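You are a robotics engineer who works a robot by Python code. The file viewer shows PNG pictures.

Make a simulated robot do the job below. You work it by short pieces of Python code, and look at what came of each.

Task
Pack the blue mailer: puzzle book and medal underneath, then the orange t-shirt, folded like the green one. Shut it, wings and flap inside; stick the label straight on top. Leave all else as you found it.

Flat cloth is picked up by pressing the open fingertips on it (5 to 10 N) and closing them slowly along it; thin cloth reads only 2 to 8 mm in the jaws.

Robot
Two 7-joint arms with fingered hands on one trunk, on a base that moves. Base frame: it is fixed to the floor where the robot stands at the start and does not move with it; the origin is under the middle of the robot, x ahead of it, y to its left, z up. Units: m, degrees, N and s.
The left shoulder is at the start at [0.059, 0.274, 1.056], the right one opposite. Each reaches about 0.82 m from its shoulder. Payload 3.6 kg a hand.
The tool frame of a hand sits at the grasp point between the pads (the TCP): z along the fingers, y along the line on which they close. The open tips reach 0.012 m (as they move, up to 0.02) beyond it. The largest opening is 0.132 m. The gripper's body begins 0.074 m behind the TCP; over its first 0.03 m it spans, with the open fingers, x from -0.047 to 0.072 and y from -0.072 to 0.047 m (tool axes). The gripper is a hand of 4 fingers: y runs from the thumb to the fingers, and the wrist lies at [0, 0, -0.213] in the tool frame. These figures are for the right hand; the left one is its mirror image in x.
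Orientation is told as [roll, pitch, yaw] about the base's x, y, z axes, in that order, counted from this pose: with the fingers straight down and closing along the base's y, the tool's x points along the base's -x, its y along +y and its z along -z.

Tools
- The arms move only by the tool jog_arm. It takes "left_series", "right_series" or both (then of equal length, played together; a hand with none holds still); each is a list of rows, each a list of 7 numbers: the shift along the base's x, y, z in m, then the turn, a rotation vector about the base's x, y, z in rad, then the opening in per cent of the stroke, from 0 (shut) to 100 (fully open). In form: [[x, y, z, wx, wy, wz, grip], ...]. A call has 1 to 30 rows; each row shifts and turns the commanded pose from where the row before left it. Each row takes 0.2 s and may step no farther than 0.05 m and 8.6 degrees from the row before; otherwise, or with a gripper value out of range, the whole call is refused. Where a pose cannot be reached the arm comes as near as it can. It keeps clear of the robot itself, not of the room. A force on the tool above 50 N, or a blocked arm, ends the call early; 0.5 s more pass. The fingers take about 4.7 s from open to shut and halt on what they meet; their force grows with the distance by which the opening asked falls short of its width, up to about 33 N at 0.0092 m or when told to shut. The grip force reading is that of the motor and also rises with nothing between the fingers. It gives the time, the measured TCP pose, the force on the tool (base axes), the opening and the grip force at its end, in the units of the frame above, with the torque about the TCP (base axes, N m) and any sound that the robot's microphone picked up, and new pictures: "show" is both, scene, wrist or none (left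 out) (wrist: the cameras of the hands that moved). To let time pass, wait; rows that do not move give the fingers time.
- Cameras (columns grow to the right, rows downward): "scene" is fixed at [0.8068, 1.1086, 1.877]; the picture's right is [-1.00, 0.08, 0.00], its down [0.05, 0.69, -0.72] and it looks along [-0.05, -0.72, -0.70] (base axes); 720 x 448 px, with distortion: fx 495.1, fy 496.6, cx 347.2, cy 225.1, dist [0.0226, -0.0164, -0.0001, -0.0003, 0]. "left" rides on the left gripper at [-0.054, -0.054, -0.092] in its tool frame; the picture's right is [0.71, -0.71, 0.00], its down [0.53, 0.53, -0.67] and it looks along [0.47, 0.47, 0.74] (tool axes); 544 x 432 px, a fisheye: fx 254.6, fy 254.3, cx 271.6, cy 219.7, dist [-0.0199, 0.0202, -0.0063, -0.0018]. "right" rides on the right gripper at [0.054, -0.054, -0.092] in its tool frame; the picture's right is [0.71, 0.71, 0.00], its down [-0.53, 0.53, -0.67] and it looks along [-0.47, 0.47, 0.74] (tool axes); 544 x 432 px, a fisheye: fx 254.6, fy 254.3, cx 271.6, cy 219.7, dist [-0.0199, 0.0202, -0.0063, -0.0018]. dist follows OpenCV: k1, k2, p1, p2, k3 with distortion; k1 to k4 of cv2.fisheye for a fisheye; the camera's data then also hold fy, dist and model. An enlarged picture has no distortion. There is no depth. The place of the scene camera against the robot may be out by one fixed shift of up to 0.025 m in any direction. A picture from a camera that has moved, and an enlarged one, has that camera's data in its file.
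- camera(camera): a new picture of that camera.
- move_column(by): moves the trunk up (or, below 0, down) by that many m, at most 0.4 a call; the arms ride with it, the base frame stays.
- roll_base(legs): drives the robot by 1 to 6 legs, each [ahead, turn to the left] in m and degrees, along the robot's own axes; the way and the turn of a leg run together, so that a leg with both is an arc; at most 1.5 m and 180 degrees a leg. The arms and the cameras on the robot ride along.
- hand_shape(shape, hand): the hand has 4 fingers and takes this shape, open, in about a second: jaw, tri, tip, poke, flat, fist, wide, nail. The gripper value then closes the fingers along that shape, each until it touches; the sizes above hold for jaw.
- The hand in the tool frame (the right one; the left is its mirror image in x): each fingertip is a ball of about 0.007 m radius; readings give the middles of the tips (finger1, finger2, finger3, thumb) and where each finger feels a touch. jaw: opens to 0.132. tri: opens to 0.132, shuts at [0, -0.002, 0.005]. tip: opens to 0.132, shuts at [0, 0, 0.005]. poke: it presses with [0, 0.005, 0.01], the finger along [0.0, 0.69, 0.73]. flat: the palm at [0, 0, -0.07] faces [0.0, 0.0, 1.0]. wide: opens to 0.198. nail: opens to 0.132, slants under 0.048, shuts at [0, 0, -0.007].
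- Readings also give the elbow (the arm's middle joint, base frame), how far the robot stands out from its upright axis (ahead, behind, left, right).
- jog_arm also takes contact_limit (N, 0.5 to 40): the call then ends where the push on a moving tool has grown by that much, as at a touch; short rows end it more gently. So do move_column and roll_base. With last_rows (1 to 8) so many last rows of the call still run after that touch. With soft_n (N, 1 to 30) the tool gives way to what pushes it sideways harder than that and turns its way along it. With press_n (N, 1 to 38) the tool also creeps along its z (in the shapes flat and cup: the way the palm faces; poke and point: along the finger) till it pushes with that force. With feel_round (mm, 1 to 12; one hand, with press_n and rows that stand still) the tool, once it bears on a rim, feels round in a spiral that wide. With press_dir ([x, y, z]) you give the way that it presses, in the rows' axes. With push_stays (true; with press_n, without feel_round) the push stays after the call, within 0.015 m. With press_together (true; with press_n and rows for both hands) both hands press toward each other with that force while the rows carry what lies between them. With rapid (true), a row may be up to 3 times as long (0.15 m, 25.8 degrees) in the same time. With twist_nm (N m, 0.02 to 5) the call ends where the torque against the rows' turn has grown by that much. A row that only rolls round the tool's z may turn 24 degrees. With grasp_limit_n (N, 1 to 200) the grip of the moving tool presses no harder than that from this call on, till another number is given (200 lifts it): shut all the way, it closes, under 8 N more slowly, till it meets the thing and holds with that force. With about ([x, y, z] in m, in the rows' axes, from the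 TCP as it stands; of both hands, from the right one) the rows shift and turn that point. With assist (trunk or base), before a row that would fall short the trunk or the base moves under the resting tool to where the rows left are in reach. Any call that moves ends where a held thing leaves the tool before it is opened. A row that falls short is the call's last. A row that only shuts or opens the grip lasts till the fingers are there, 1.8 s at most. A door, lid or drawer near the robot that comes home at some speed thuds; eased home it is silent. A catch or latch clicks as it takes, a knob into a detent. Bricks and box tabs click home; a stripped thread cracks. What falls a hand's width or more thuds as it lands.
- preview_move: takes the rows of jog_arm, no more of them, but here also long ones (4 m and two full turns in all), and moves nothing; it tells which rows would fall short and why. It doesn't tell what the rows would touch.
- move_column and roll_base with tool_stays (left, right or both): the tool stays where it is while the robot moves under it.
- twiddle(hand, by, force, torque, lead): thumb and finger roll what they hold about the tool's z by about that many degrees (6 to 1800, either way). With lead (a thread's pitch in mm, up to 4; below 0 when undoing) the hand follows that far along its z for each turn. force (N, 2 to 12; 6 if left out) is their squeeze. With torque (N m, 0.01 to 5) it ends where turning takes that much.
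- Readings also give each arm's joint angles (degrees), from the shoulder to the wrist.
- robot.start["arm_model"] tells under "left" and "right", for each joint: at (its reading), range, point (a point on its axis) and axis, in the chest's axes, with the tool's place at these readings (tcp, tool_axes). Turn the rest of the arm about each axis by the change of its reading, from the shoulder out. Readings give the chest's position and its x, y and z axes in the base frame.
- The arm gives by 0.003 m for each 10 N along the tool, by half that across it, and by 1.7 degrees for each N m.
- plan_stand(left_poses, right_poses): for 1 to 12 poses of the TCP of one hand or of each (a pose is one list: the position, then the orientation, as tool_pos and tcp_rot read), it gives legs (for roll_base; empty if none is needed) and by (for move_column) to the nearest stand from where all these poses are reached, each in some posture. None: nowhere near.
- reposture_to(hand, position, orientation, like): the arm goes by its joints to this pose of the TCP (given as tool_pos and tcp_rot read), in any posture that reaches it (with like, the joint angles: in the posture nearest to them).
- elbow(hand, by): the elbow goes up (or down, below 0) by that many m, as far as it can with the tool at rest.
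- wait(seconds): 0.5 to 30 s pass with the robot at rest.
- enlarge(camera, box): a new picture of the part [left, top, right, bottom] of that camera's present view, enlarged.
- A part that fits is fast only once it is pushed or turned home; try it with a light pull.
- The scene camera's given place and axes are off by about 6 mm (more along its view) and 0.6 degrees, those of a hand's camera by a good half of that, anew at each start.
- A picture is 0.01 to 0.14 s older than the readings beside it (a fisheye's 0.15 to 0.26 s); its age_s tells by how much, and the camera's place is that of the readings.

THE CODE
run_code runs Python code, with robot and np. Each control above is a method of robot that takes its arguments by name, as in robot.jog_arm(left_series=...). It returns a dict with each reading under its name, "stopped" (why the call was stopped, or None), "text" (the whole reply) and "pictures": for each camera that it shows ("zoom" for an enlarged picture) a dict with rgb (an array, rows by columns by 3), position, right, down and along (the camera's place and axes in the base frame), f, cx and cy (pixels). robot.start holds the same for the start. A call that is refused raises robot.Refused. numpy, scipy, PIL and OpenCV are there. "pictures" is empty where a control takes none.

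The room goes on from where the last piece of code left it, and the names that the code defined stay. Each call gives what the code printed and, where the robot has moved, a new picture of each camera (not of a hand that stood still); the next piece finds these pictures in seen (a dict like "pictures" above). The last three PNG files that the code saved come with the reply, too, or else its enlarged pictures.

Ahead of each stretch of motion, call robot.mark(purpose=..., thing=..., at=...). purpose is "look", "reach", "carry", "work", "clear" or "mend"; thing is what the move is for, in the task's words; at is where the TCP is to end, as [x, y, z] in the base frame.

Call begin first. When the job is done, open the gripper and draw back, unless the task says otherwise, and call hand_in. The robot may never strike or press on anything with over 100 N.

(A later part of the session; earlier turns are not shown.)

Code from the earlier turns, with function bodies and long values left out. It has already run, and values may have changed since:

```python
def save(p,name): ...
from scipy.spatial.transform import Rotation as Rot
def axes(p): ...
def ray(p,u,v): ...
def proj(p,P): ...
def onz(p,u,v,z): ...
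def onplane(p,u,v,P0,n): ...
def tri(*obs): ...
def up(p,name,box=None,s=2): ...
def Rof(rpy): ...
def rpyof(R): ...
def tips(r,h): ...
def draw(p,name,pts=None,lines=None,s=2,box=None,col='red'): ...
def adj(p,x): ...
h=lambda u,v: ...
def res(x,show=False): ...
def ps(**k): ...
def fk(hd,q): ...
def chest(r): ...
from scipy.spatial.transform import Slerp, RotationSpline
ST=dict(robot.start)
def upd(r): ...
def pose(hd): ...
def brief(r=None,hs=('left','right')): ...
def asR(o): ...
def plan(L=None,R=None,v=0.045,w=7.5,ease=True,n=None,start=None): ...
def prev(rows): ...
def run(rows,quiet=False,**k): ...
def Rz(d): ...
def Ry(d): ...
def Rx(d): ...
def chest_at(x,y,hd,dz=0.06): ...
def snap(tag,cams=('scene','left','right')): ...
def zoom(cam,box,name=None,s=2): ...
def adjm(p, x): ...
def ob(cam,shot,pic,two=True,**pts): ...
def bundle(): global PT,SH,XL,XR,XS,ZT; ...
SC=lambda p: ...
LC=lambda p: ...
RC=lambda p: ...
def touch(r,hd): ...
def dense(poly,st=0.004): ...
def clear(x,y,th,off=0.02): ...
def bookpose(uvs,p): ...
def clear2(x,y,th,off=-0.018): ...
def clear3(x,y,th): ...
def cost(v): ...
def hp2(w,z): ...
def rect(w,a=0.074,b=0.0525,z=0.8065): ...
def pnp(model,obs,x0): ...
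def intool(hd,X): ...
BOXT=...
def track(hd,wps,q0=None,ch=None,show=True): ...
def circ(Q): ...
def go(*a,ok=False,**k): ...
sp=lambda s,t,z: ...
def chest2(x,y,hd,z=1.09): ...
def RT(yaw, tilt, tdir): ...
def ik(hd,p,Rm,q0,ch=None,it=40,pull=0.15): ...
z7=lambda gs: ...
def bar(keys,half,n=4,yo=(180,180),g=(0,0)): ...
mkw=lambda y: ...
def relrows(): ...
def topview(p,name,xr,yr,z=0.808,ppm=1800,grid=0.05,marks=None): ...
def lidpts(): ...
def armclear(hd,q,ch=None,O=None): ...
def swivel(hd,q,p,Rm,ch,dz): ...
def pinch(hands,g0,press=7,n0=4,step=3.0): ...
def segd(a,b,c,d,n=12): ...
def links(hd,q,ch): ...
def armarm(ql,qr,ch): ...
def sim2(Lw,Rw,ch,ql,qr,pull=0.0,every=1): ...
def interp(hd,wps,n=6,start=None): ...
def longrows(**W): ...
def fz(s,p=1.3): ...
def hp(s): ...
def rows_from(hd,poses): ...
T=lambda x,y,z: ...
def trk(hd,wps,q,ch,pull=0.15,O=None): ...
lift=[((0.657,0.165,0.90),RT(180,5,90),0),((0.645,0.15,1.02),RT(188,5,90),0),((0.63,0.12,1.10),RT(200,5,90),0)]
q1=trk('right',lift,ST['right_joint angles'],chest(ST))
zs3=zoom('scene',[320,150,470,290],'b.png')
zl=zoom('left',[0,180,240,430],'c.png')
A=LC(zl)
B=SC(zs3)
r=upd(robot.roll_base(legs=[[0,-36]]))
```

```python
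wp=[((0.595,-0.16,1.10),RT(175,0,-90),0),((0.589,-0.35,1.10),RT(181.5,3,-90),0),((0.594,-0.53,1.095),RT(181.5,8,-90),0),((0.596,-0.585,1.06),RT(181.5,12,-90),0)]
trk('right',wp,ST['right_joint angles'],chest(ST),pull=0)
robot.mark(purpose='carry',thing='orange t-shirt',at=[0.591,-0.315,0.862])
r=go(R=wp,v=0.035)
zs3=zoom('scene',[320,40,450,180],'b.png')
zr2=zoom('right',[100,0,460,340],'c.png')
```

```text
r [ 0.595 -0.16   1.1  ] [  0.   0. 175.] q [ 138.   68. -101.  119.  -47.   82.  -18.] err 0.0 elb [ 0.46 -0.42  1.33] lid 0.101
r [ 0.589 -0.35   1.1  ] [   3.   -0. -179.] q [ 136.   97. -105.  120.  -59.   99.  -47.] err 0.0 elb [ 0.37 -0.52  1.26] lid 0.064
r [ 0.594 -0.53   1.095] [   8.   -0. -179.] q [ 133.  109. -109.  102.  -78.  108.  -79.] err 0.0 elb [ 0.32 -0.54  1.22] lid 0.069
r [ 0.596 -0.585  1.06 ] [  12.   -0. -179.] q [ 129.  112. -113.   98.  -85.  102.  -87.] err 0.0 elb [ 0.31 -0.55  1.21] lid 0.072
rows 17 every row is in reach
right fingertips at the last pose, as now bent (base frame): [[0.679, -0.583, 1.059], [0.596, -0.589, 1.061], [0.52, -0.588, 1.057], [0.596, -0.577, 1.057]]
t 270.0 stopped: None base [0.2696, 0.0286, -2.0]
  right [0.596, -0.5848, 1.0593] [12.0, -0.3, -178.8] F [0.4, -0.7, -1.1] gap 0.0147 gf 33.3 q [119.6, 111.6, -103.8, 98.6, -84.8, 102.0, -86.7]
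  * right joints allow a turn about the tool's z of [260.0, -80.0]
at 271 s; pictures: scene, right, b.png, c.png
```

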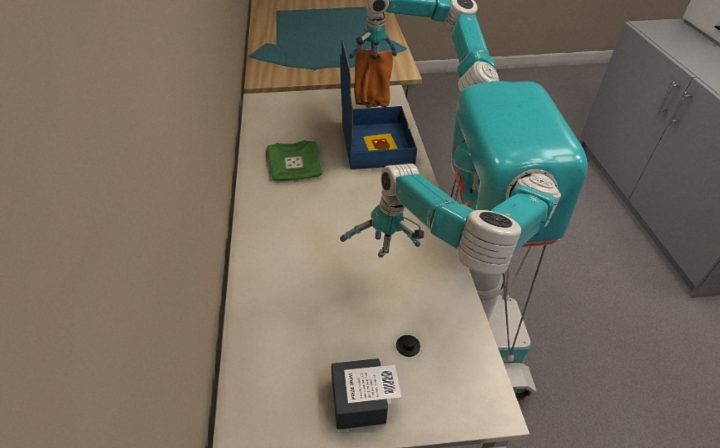

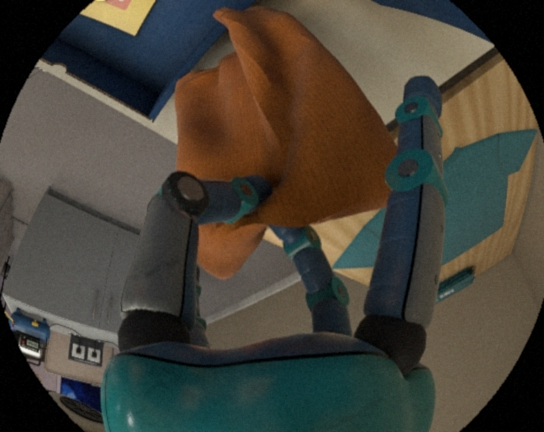

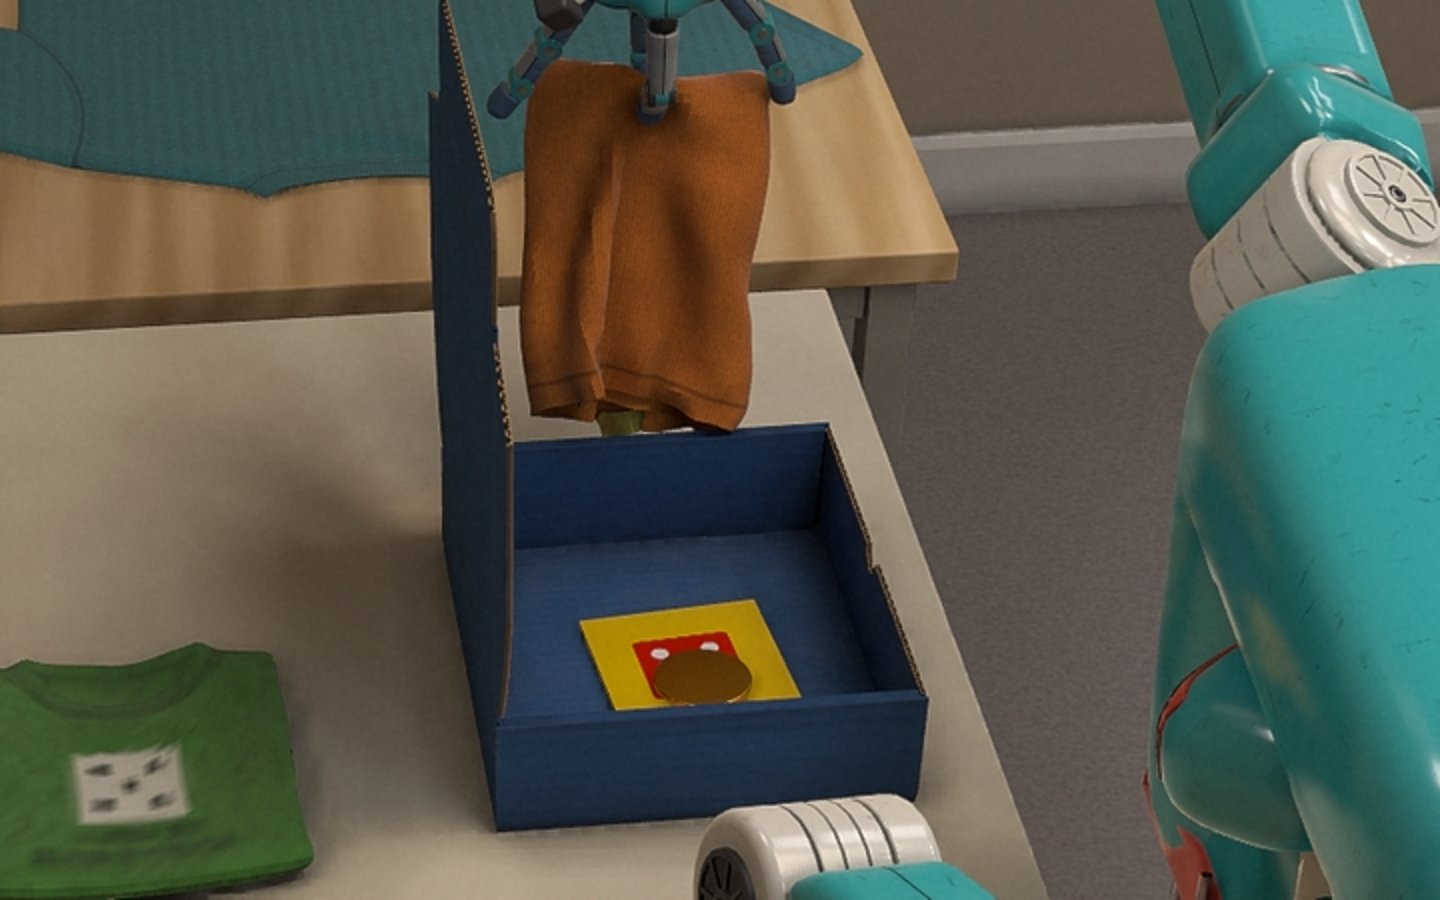

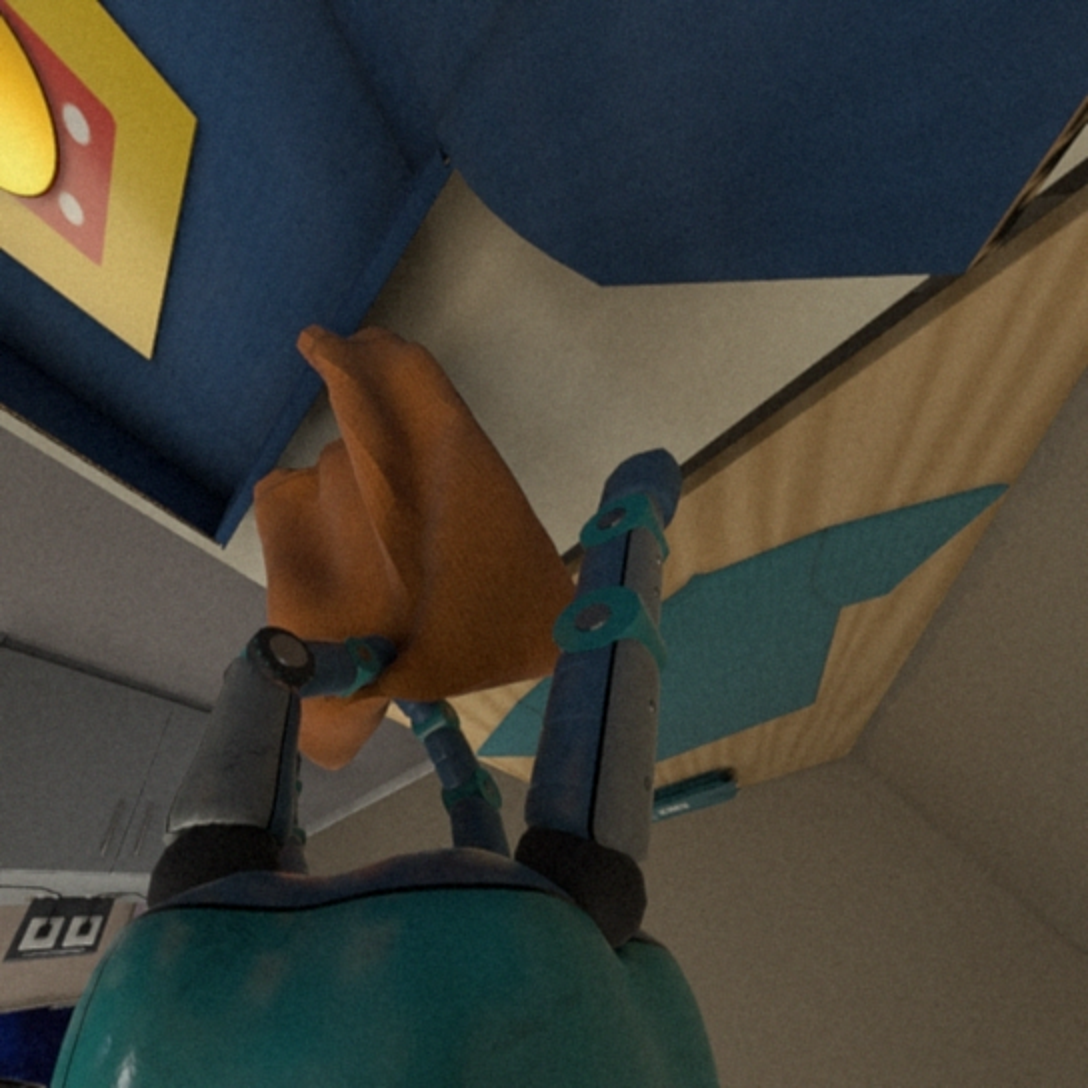

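```python
A=RC(zr2);B=SC(zs3)
print(tri((A,*h(305,332)),(B,*h(603,395))),tri((A,*h(258,487)),(B,*h(738,425))),tri((A,*h(425,350)),(B,*h(530,412))))
wp=[((0.596,-0.603,1.025),RT(181.5,14,-90),0),((0.595,-0.555,1.003),RT(181.5,18,-90),0),((0.593,-0.475,0.972),RT(181.5,24,-90),0),((0.591,-0.41,0.93),RT(181.5,28,-90),0)]
wp2=[((0.59,-0.355,0.89),RT(181.5,30,-90),0),((0.589,-0.315,0.865),RT(181.5,30,-90),0)]
print(robot.preview_move(**longrows(right=wp+wp2))['text'])
trk('right',wp+wp2,ST['right_joint angles'],chest(ST),pull=0)
r=go(R=wp,v=0.016)
zs3=zoom('scene',[325,60,435,175],'b.png')
zr2=zoom('right',[100,0,460,340],'c.png')
```

```text
(array([ 0.6274, -0.512 ,  0.9109]), [0.008, 0.008]) (array([ 0.5421, -0.5333,  0.8724]), [0.006, 0.006]) (array([ 0.6665, -0.5612,  0.8752]), [0.0101, 0.0101])
every row is in reach
right fingertips at the last pose, as now bent (base frame): [[0.672, -0.313, 0.864], [0.589, -0.318, 0.868], [0.513, -0.319, 0.864], [0.589, -0.308, 0.86]]
r [ 0.596 -0.603  1.025] [  14.   -0. -179.] q [ 116.  113. -107.  100.  -88.   95.  -88.] err 0.0 elb [ 0.31 -0.55  1.2 ] lid 0.071
r [ 0.595 -0.555  1.003] [  18.   -0. -179.] q [ 115.  112. -108.  112.  -91.   94.  -75.] err 0.0 elb [ 0.31 -0.55  1.2 ] lid 0.067
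r [ 0.593 -0.475  0.972] [  24.   -1. -179.] q [ 114.  104. -110.  127.  -94.   94.  -52.] err 0.0 elb [ 0.35 -0.54  1.21] lid 0.066
r [ 0.591 -0.41   0.93 ] [  28.   -1. -179.] q [ 110.   90. -112.  135.  -96.   92.  -31.] err 0.0 elb [ 0.42 -0.52  1.22] lid 0.066
r [ 0.59  -0.355  0.89 ] [  30.   -1. -179.] q [ 105.   75. -112.  136.  -97.   90.  -15.] err 0.0 elb [ 0.49 -0.48  1.22] lid 0.065
r [ 0.589 -0.315  0.865] [  30.   -1. -179.] q [ 103.   65. -111.  135.  -97.   88.   -6.] err 0.0 elb [ 0.54 -0.45  1.2 ] lid 0.064
rows 18 every row is in reach
right fingertips at the last pose, as now bent (base frame): [[0.674, -0.408, 0.929], [0.591, -0.414, 0.933], [0.515, -0.414, 0.928], [0.591, -0.403, 0.925]]
t 276.2 stopped: None base [0.2696, 0.0286, -2.0]
  right [0.591, -0.4104, 0.93] [27.6, -1.0, -178.3] F [0.5, -1.6, -0.4] gap 0.0143 gf 32.4 q [108.8, 91.0, -110.2, 134.8, -96.1, 92.2, -32.4]
  * right joints allow a turn about the tool's z of [200.0, -140.0]
at 277 s; pictures: scene, right, b.png, c.png
```

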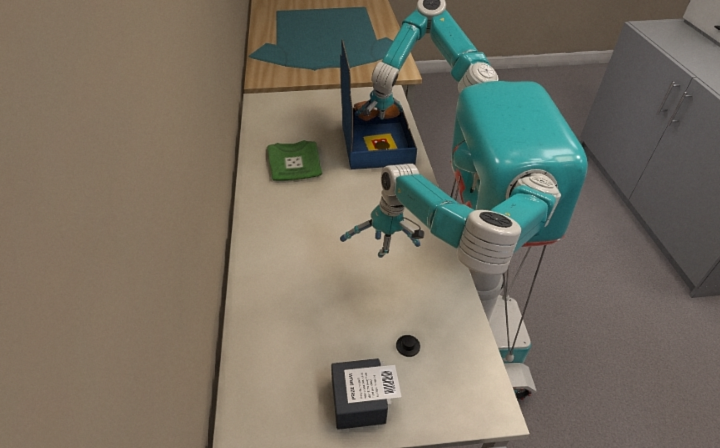

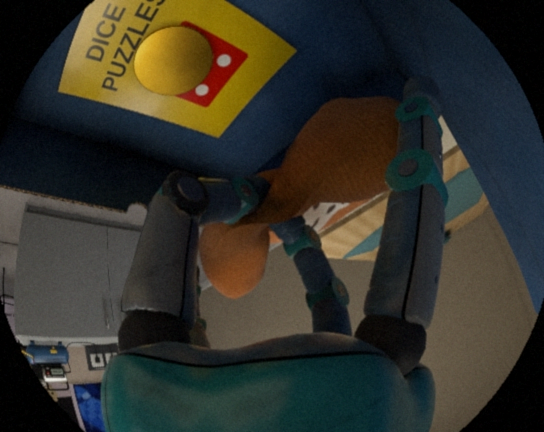

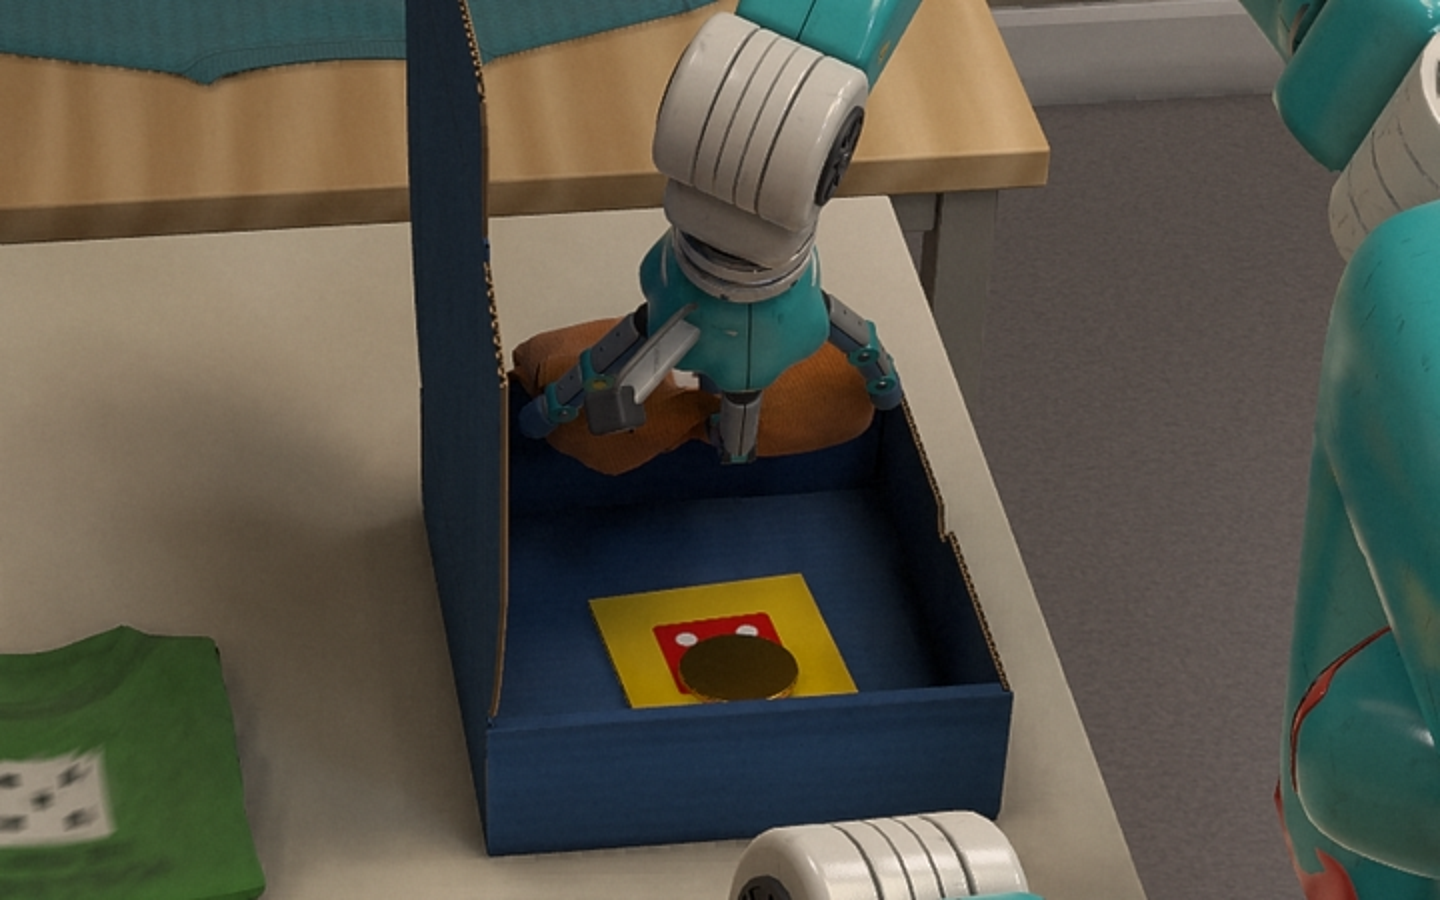

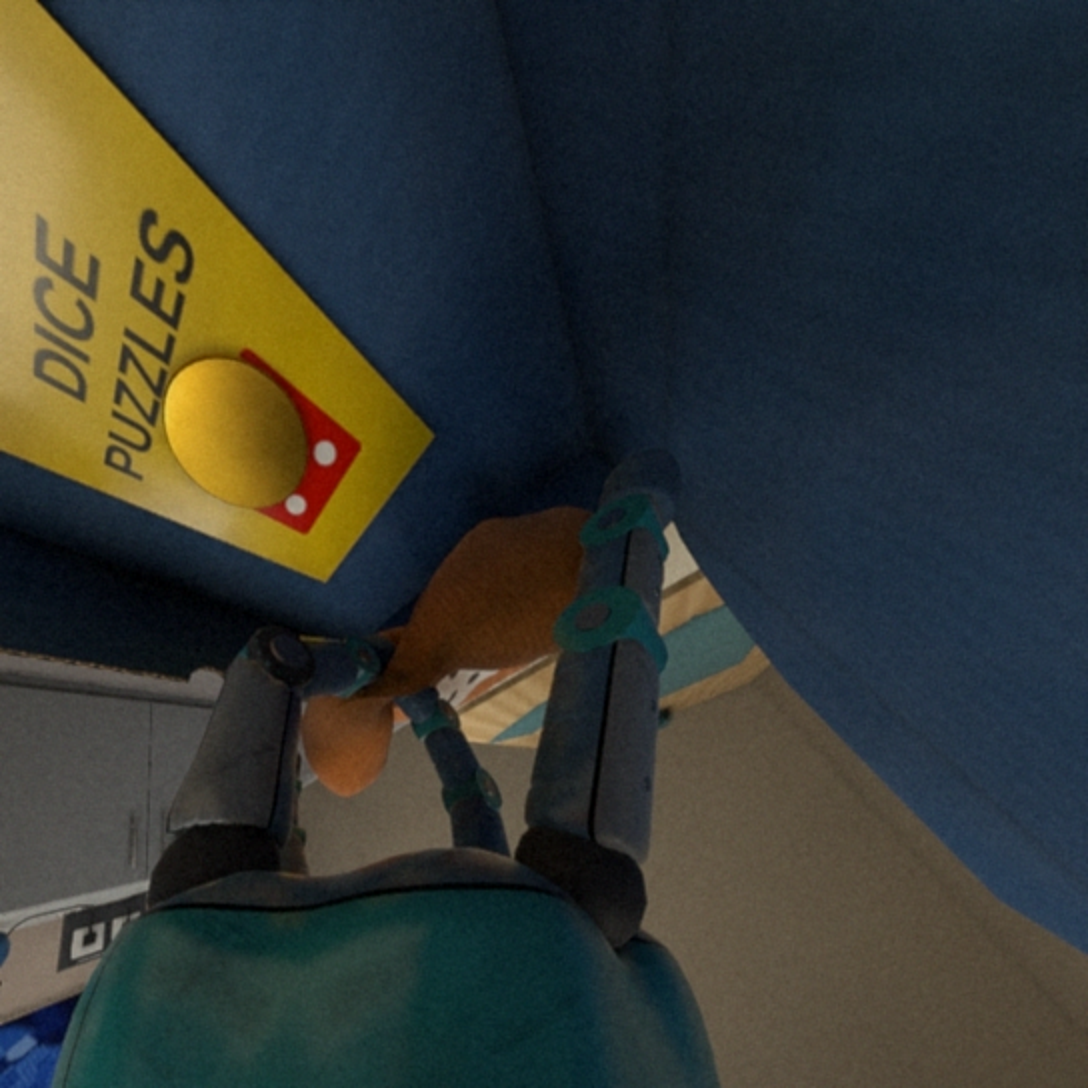

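```python
print(BOXT)
B=SC(zs3); bt=np.array(list(BOXT.values()) if isinstance(BOXT,dict) else BOXT)
draw(B,'a.png',pts=bt,lines=[list(bt)+[bt[0]]])
zl=zoom('left',[0,220,130,350],'c.png')
```

```text
[[ 0.4745 -0.2518  0.874 ]
 [ 0.7027 -0.2474  0.874 ]
 [ 0.711  -0.521   0.874 ]
 [ 0.483  -0.5256  0.874 ]
 [ 0.4745 -0.2518  0.874 ]]
at 277 s; pictures: a.png, c.png
```

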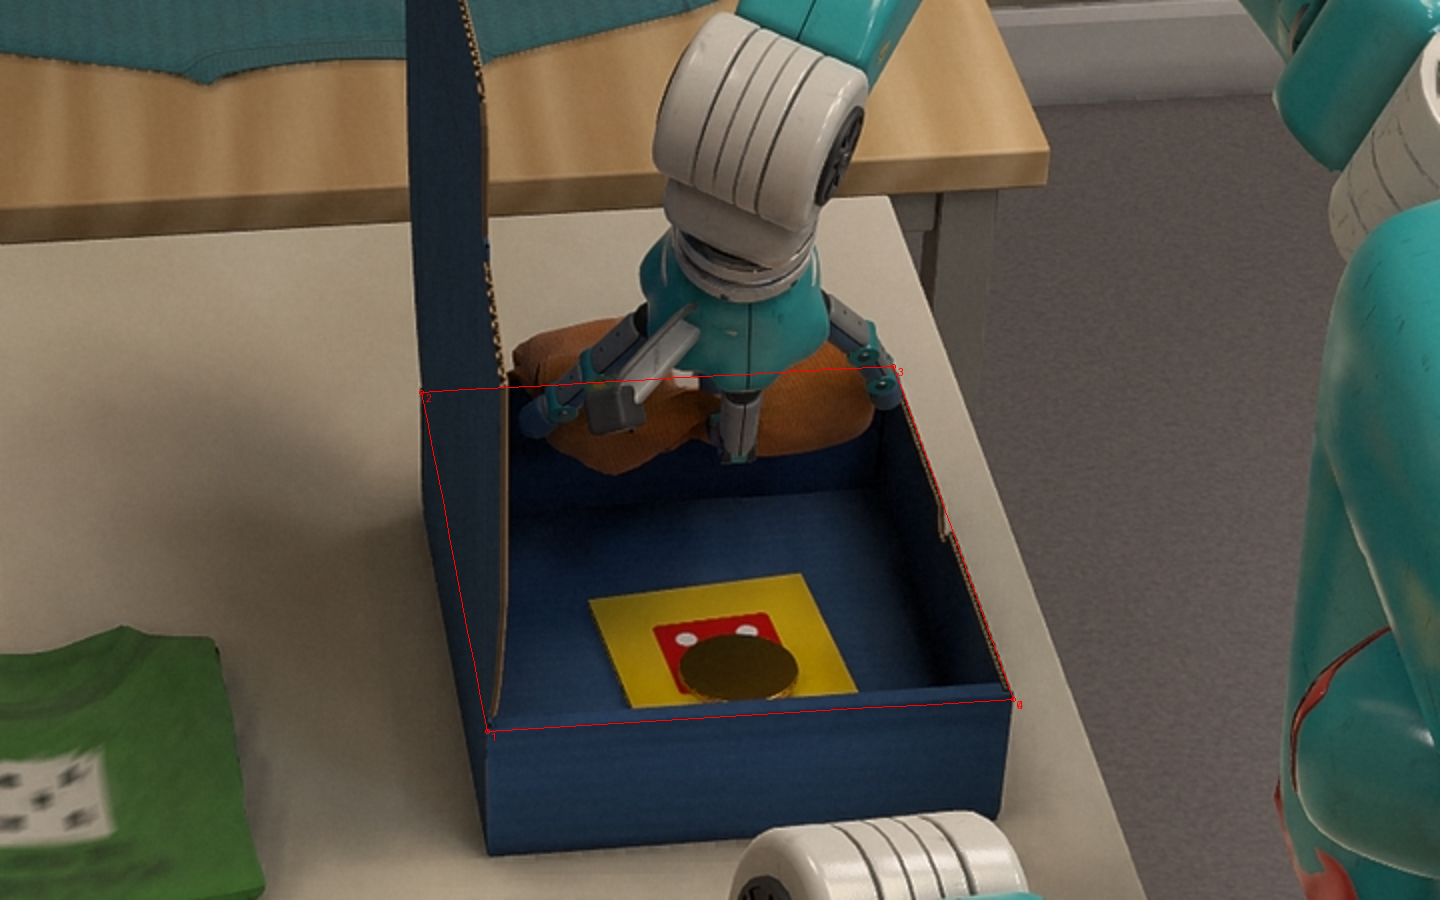

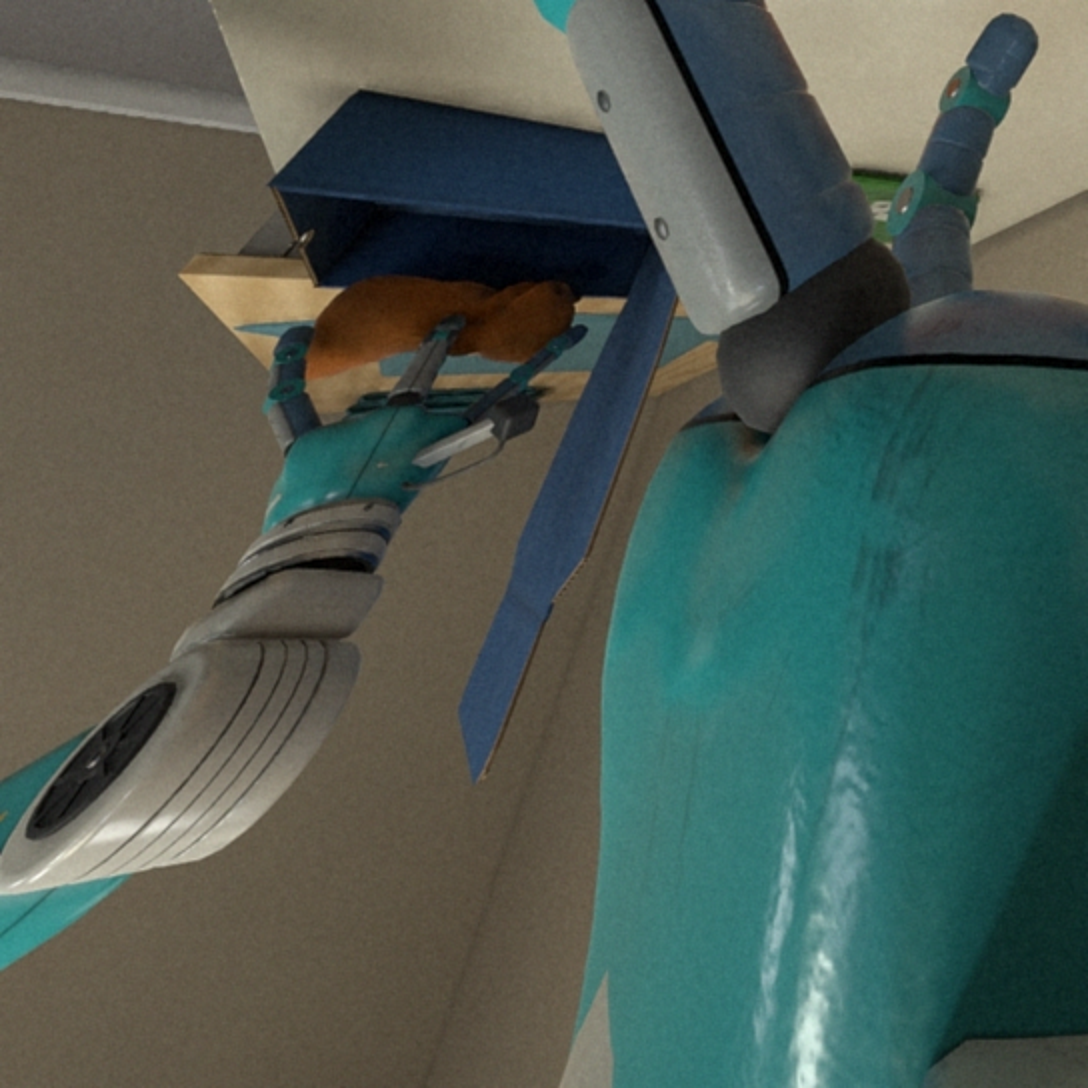

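```python
r=go(R=[((0.589,-0.355,0.893),RT(181.5,20,-90),0),((0.587,-0.303,0.877),RT(181.5,4,-90),0)],v=0.012)
zs3=zoom('scene',[330,75,430,175],'b.png')
zr2=zoom('right',[100,60,460,340],'c.png')
```

```text
rows 12 every row is in reach
right fingertips at the last pose, as now bent (base frame): [[0.67, -0.301, 0.877], [0.587, -0.308, 0.877], [0.511, -0.305, 0.874], [0.587, -0.294, 0.875]]
t 279.5 stopped: None base [0.2696, 0.0286, -2.0]
  right [0.587, -0.3032, 0.8775] [4.2, 0.2, -178.7] F [0.3, -0.5, -0.5] gap 0.0143 gf 32.9 q [101.5, 85.8, -106.3, 136.9, -89.5, 69.8, -25.4]
  * right joints allow a turn about the tool's z of [190.0, -140.0]
at 279 s; pictures: scene, right, b.png, c.png
```

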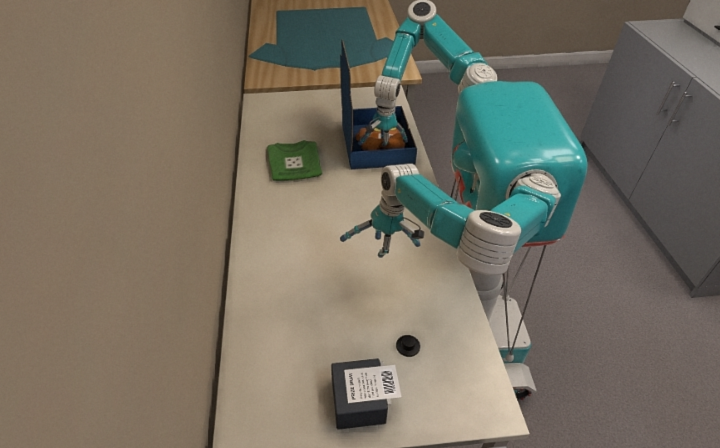

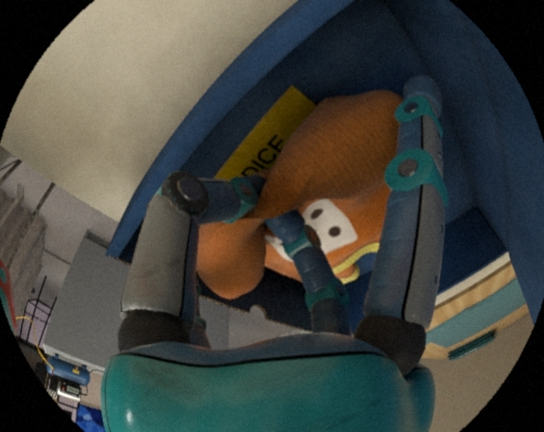

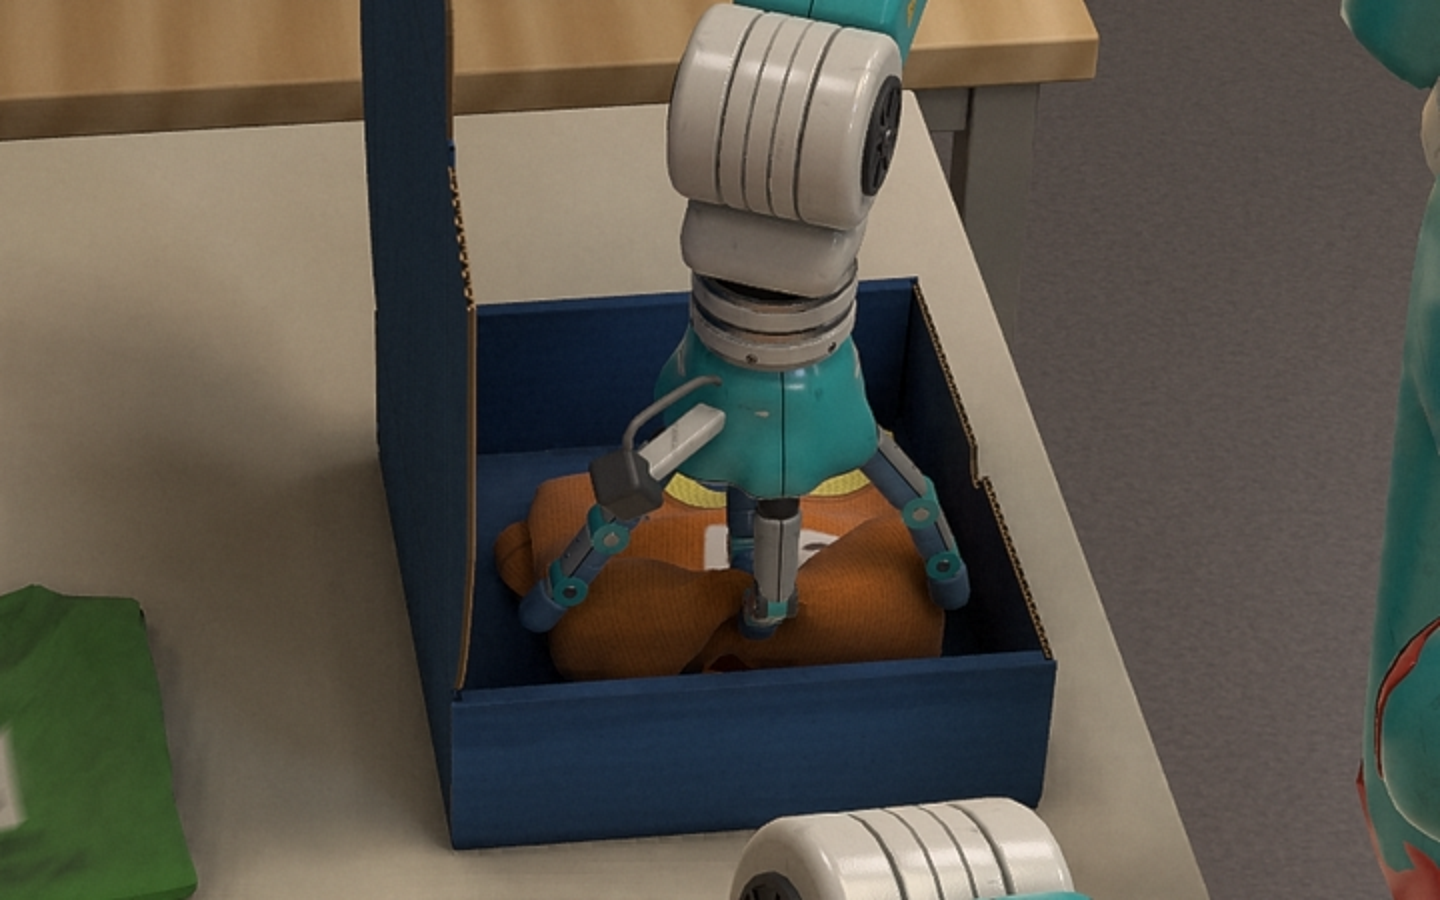

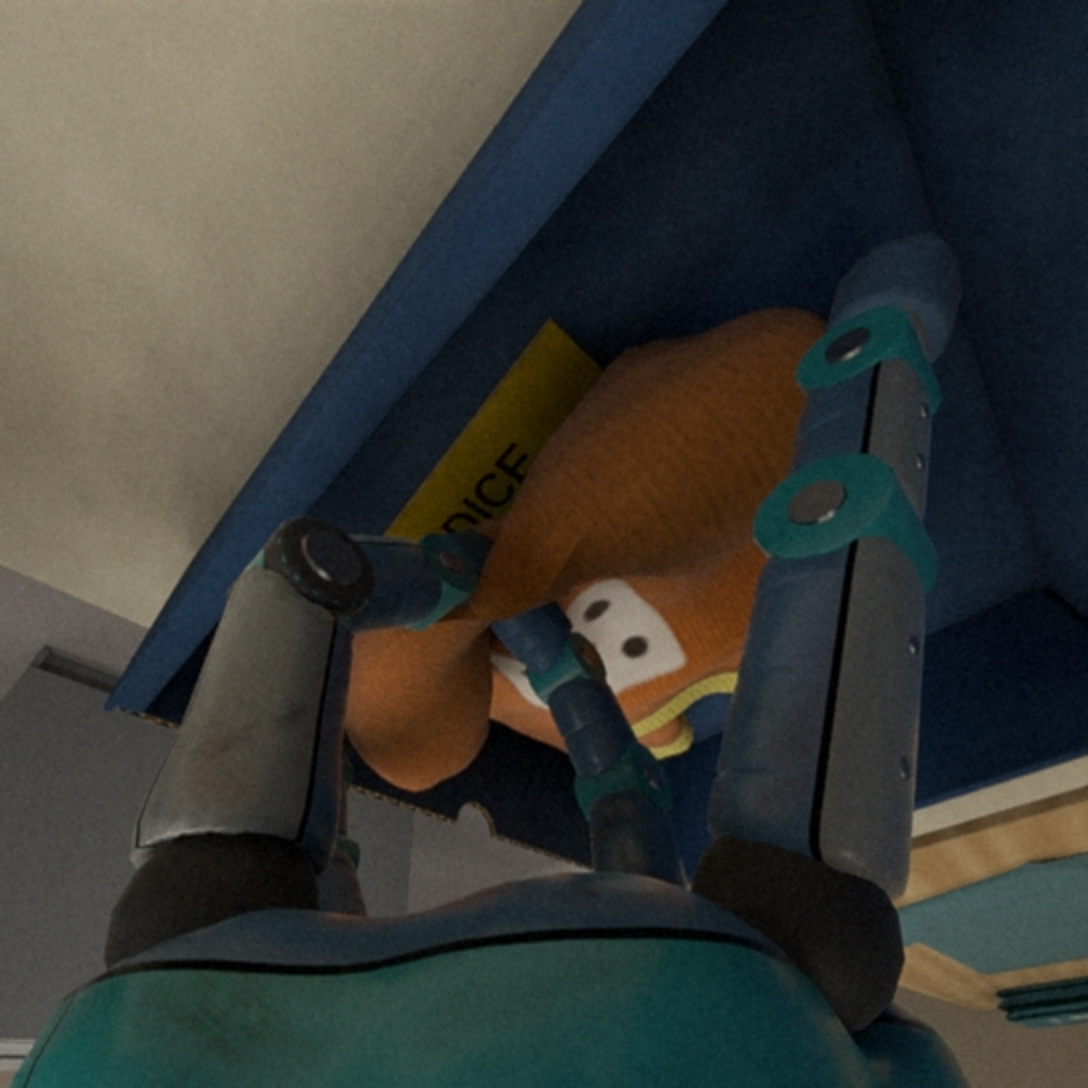

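```python
zr3=zoom('right',[250,170,420,310],'a.png')
A=RC(zr2);B=SC(zs3)
print(tri((A,*h(690,748)),(B,*h(890,432))))
print(tri((A,*h(622,578)),(B,*h(703,570))),tri((A,*h(686,668)),(B,*h(705,527))))
print(tri((A,*h(415,790)),(B,*h(915,520))))
for uv in [(540,482),(497,550),(590,473),(480,452),(690,447)]: print(uv,[onz(B,*h(*uv),z).round(3).tolist() for z in (0.806,0.825,0.84)])
print([onz(A,*h(*uv),0.812).round(3).tolist() for uv in [(552,320),(390,535)]],[onz(A,*h(*uv),0.874).round(3).tolist() for uv in [(720,8),(500,270),(330,480)]])
```

```text
(array([ 0.4436, -0.7791,  0.6479]), [0.0084, 0.0084])
(array([ 0.6041, -0.3239,  0.8734]), [0.0055, 0.0055]) (array([ 0.5843, -0.4254,  0.8262]), [0.001, 0.001])
(array([ 0.5155, -0.3377,  0.8847]), [0.0006, 0.0006])
(540, 482) [[0.644, -0.496, 0.806], [0.648, -0.467, 0.825], [0.65, -0.444, 0.84]]
(497, 550) [[0.667, -0.447, 0.806], [0.67, -0.419, 0.825], [0.672, -0.397, 0.84]]
(590, 473) [[0.623, -0.501, 0.806], [0.626, -0.472, 0.825], [0.629, -0.449, 0.84]]
(480, 452) [[0.668, -0.521, 0.806], [0.67, -0.492, 0.825], [0.673, -0.469, 0.84]]
(690, 447) [[0.578, -0.517, 0.806], [0.582, -0.488, 0.825], [0.586, -0.465, 0.84]]
[[0.628, -0.285, 0.812], [0.543, -0.297, 0.812]] [[0.668, -0.256, 0.874], [0.631, -0.257, 0.874], [0.584, -0.259, 0.874]]
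at 279 s; pictures: a.png
```

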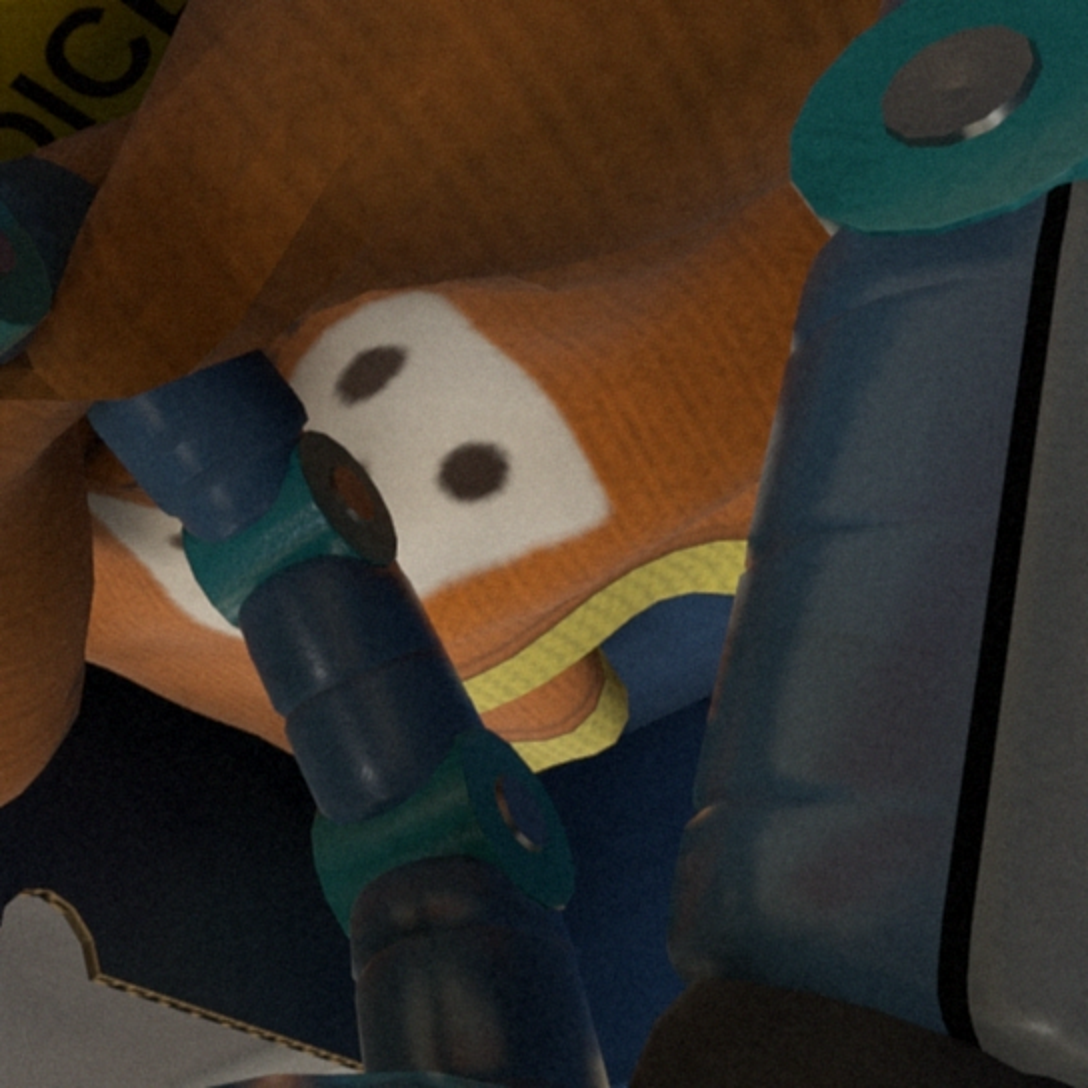

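```python
hd='right'; p,Rm=pose(hd); f0=p+Rm@[0,0.007,0.005]; P=[]; N=11
for i in range(N):
    g=min(34,5+4.2*i); s=max(0,(i-1)/(N-2)); Q=RT(181.5,4-23*min(1,(i+1)/8),-90); gl=max(0,g-6)*0.00066
    f=f0+[0,0.024*s,-0.001*s]; P.append((f-Q@[0,0.007+gl,0.005],Q,g))
    print((P[-1][0]+Q@[0,-0.007-gl,0.005]).round(3),end=' ')
for dy,dz in ((0.0,0.01),(-0.003,0.03),(-0.01,0.055),(-0.016,0.07),(-0.018,0.075)): P.append((P[N-1][0]+[0,dy,dz],Q,34))
rows={'right_series':rows_from(hd,P)}
t=robot.preview_move(**rows)['text']; print(t)
if t.startswith('every'):
    robot.mark(purpose='clear',thing='orange t-shirt',at=P[-1][0].round(3).tolist())
    r=run(rows)
    zs3=zoom('scene',[330,75,430,175],'b.png')
    zr2=zoom('right',[130,100,460,360],'c.png')
```

```text
[ 0.587 -0.297  0.873] [ 0.587 -0.292  0.874] [ 0.587 -0.284  0.875] [ 0.586 -0.276  0.877] [ 0.586 -0.268  0.879] [ 0.586 -0.261  0.882] [ 0.586 -0.253  0.885] [ 0.586 -0.246  0.889] [ 0.586 -0.244  0.889] [ 0.586 -0.241  0.889] [ 0.586 -0.238  0.889] every row is in reach
right fingertips at the last pose, as now bent (base frame): [[0.669, -0.279, 0.96], [0.587, -0.285, 0.959], [0.511, -0.282, 0.956], [0.586, -0.271, 0.962]]
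t 282.9 stopped: None base [0.2697, 0.0286, -2.0]
  right [0.5858, -0.2819, 0.9602] [-18.9, 0.5, -178.5] F [-0.1, -0.3, -0.8] gap 0.0441 gf 0.0 q [102.0, 100.7, -95.1, 132.6, -61.4, 65.6, -48.8]
  * right joints allow a turn about the tool's z of [220.0, -120.0]
at 283 s; pictures: scene, right, b.png, c.png
```

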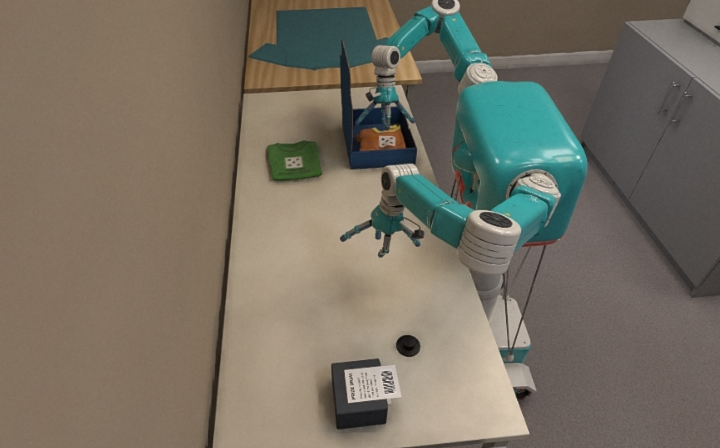

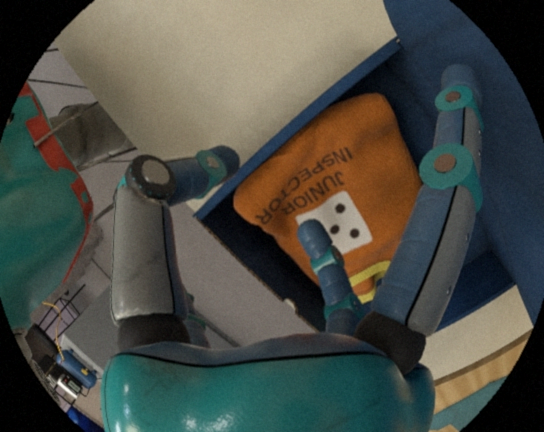

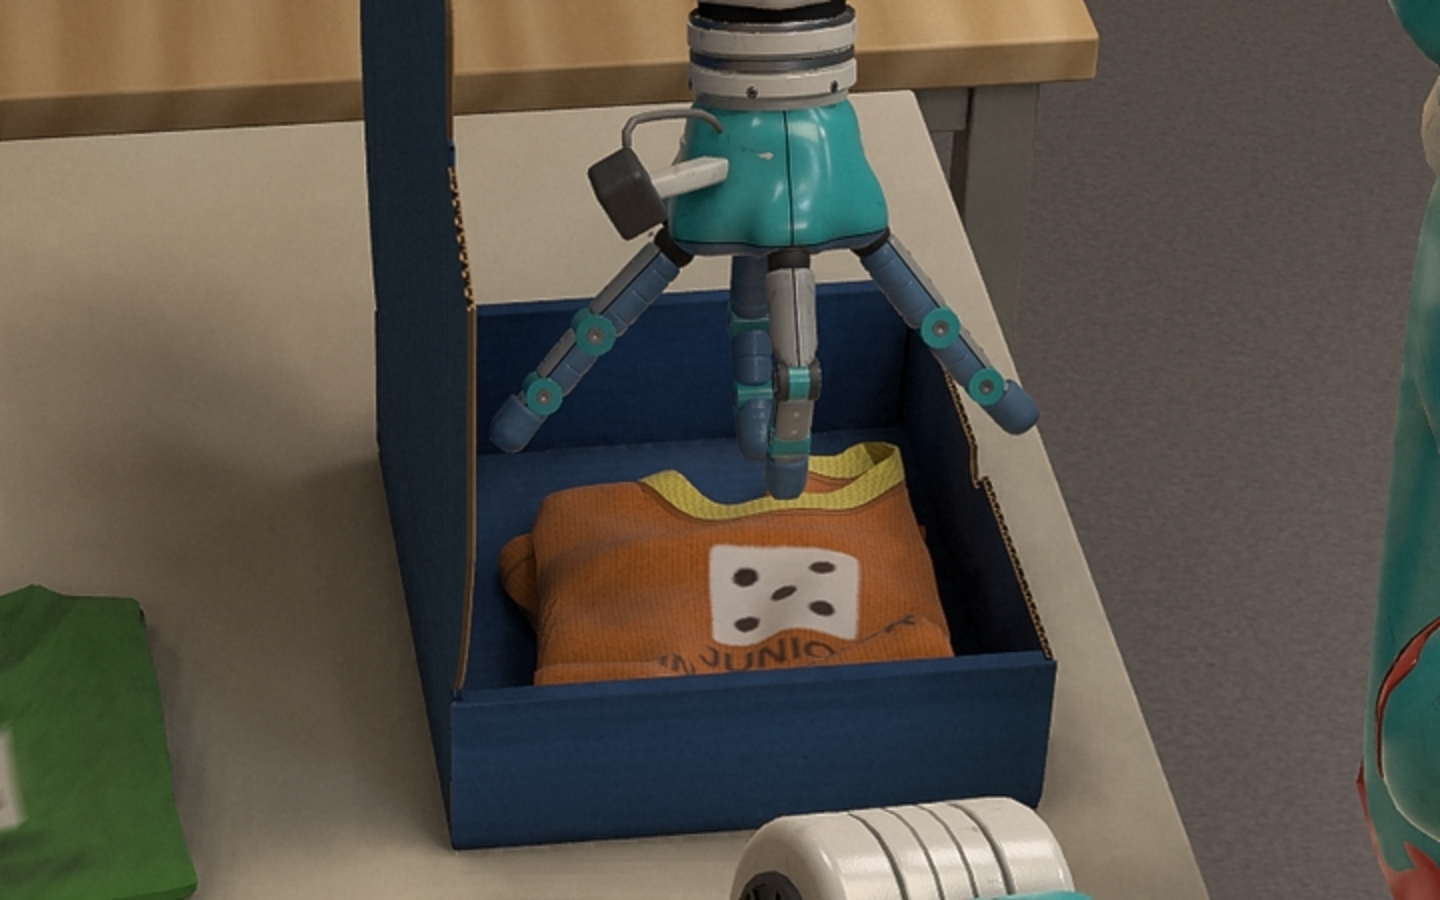

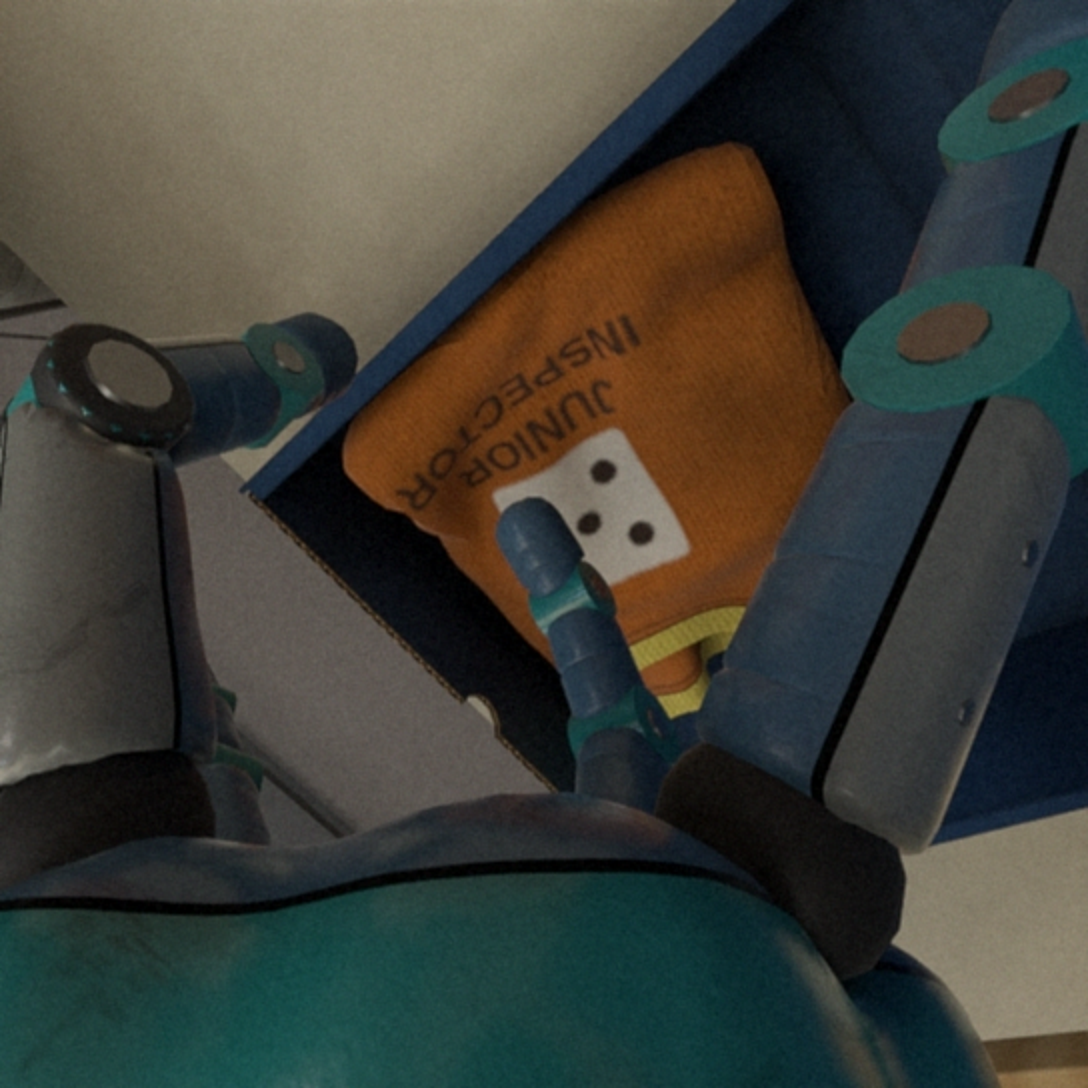

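```python
zr3=zoom('right',[215,80,425,290],'a.png')
A=RC(zr2);B=SC(zs3)
for nm,a,b in [('dot1',(640,533),(745,577)),('dot2',(603,470),(746,624)),('dot3',(589,523),(783,593)),('print corner',(690,553),(710,545)),('R',(415,497),(905,622))]:
    print(nm,tri((A,*h(*a)),(B,*h(*b))))
topview(RC(zr3),'b.png',(0.46,0.73),(-0.54,-0.22),z=0.84,ppm=3000,grid=0.02)
zs4=zoom('scene',[352,118,412,156],'c.png')
```

```text
dot1 (array([ 0.5753, -0.3816,  0.8317]), [0.002, 0.002])
dot2 (array([ 0.5795, -0.3486,  0.8323]), [0.0022, 0.0022])
dot3 (array([ 0.5622, -0.3645,  0.8349]), [0.0018, 0.0018])
print corner (array([ 0.5877, -0.3974,  0.8371]), [0.002, 0.002])
R (array([ 0.5232, -0.3059,  0.8598]), [0.0008, 0.0008])
at 283 s; pictures: a.png, b.png, c.png
```

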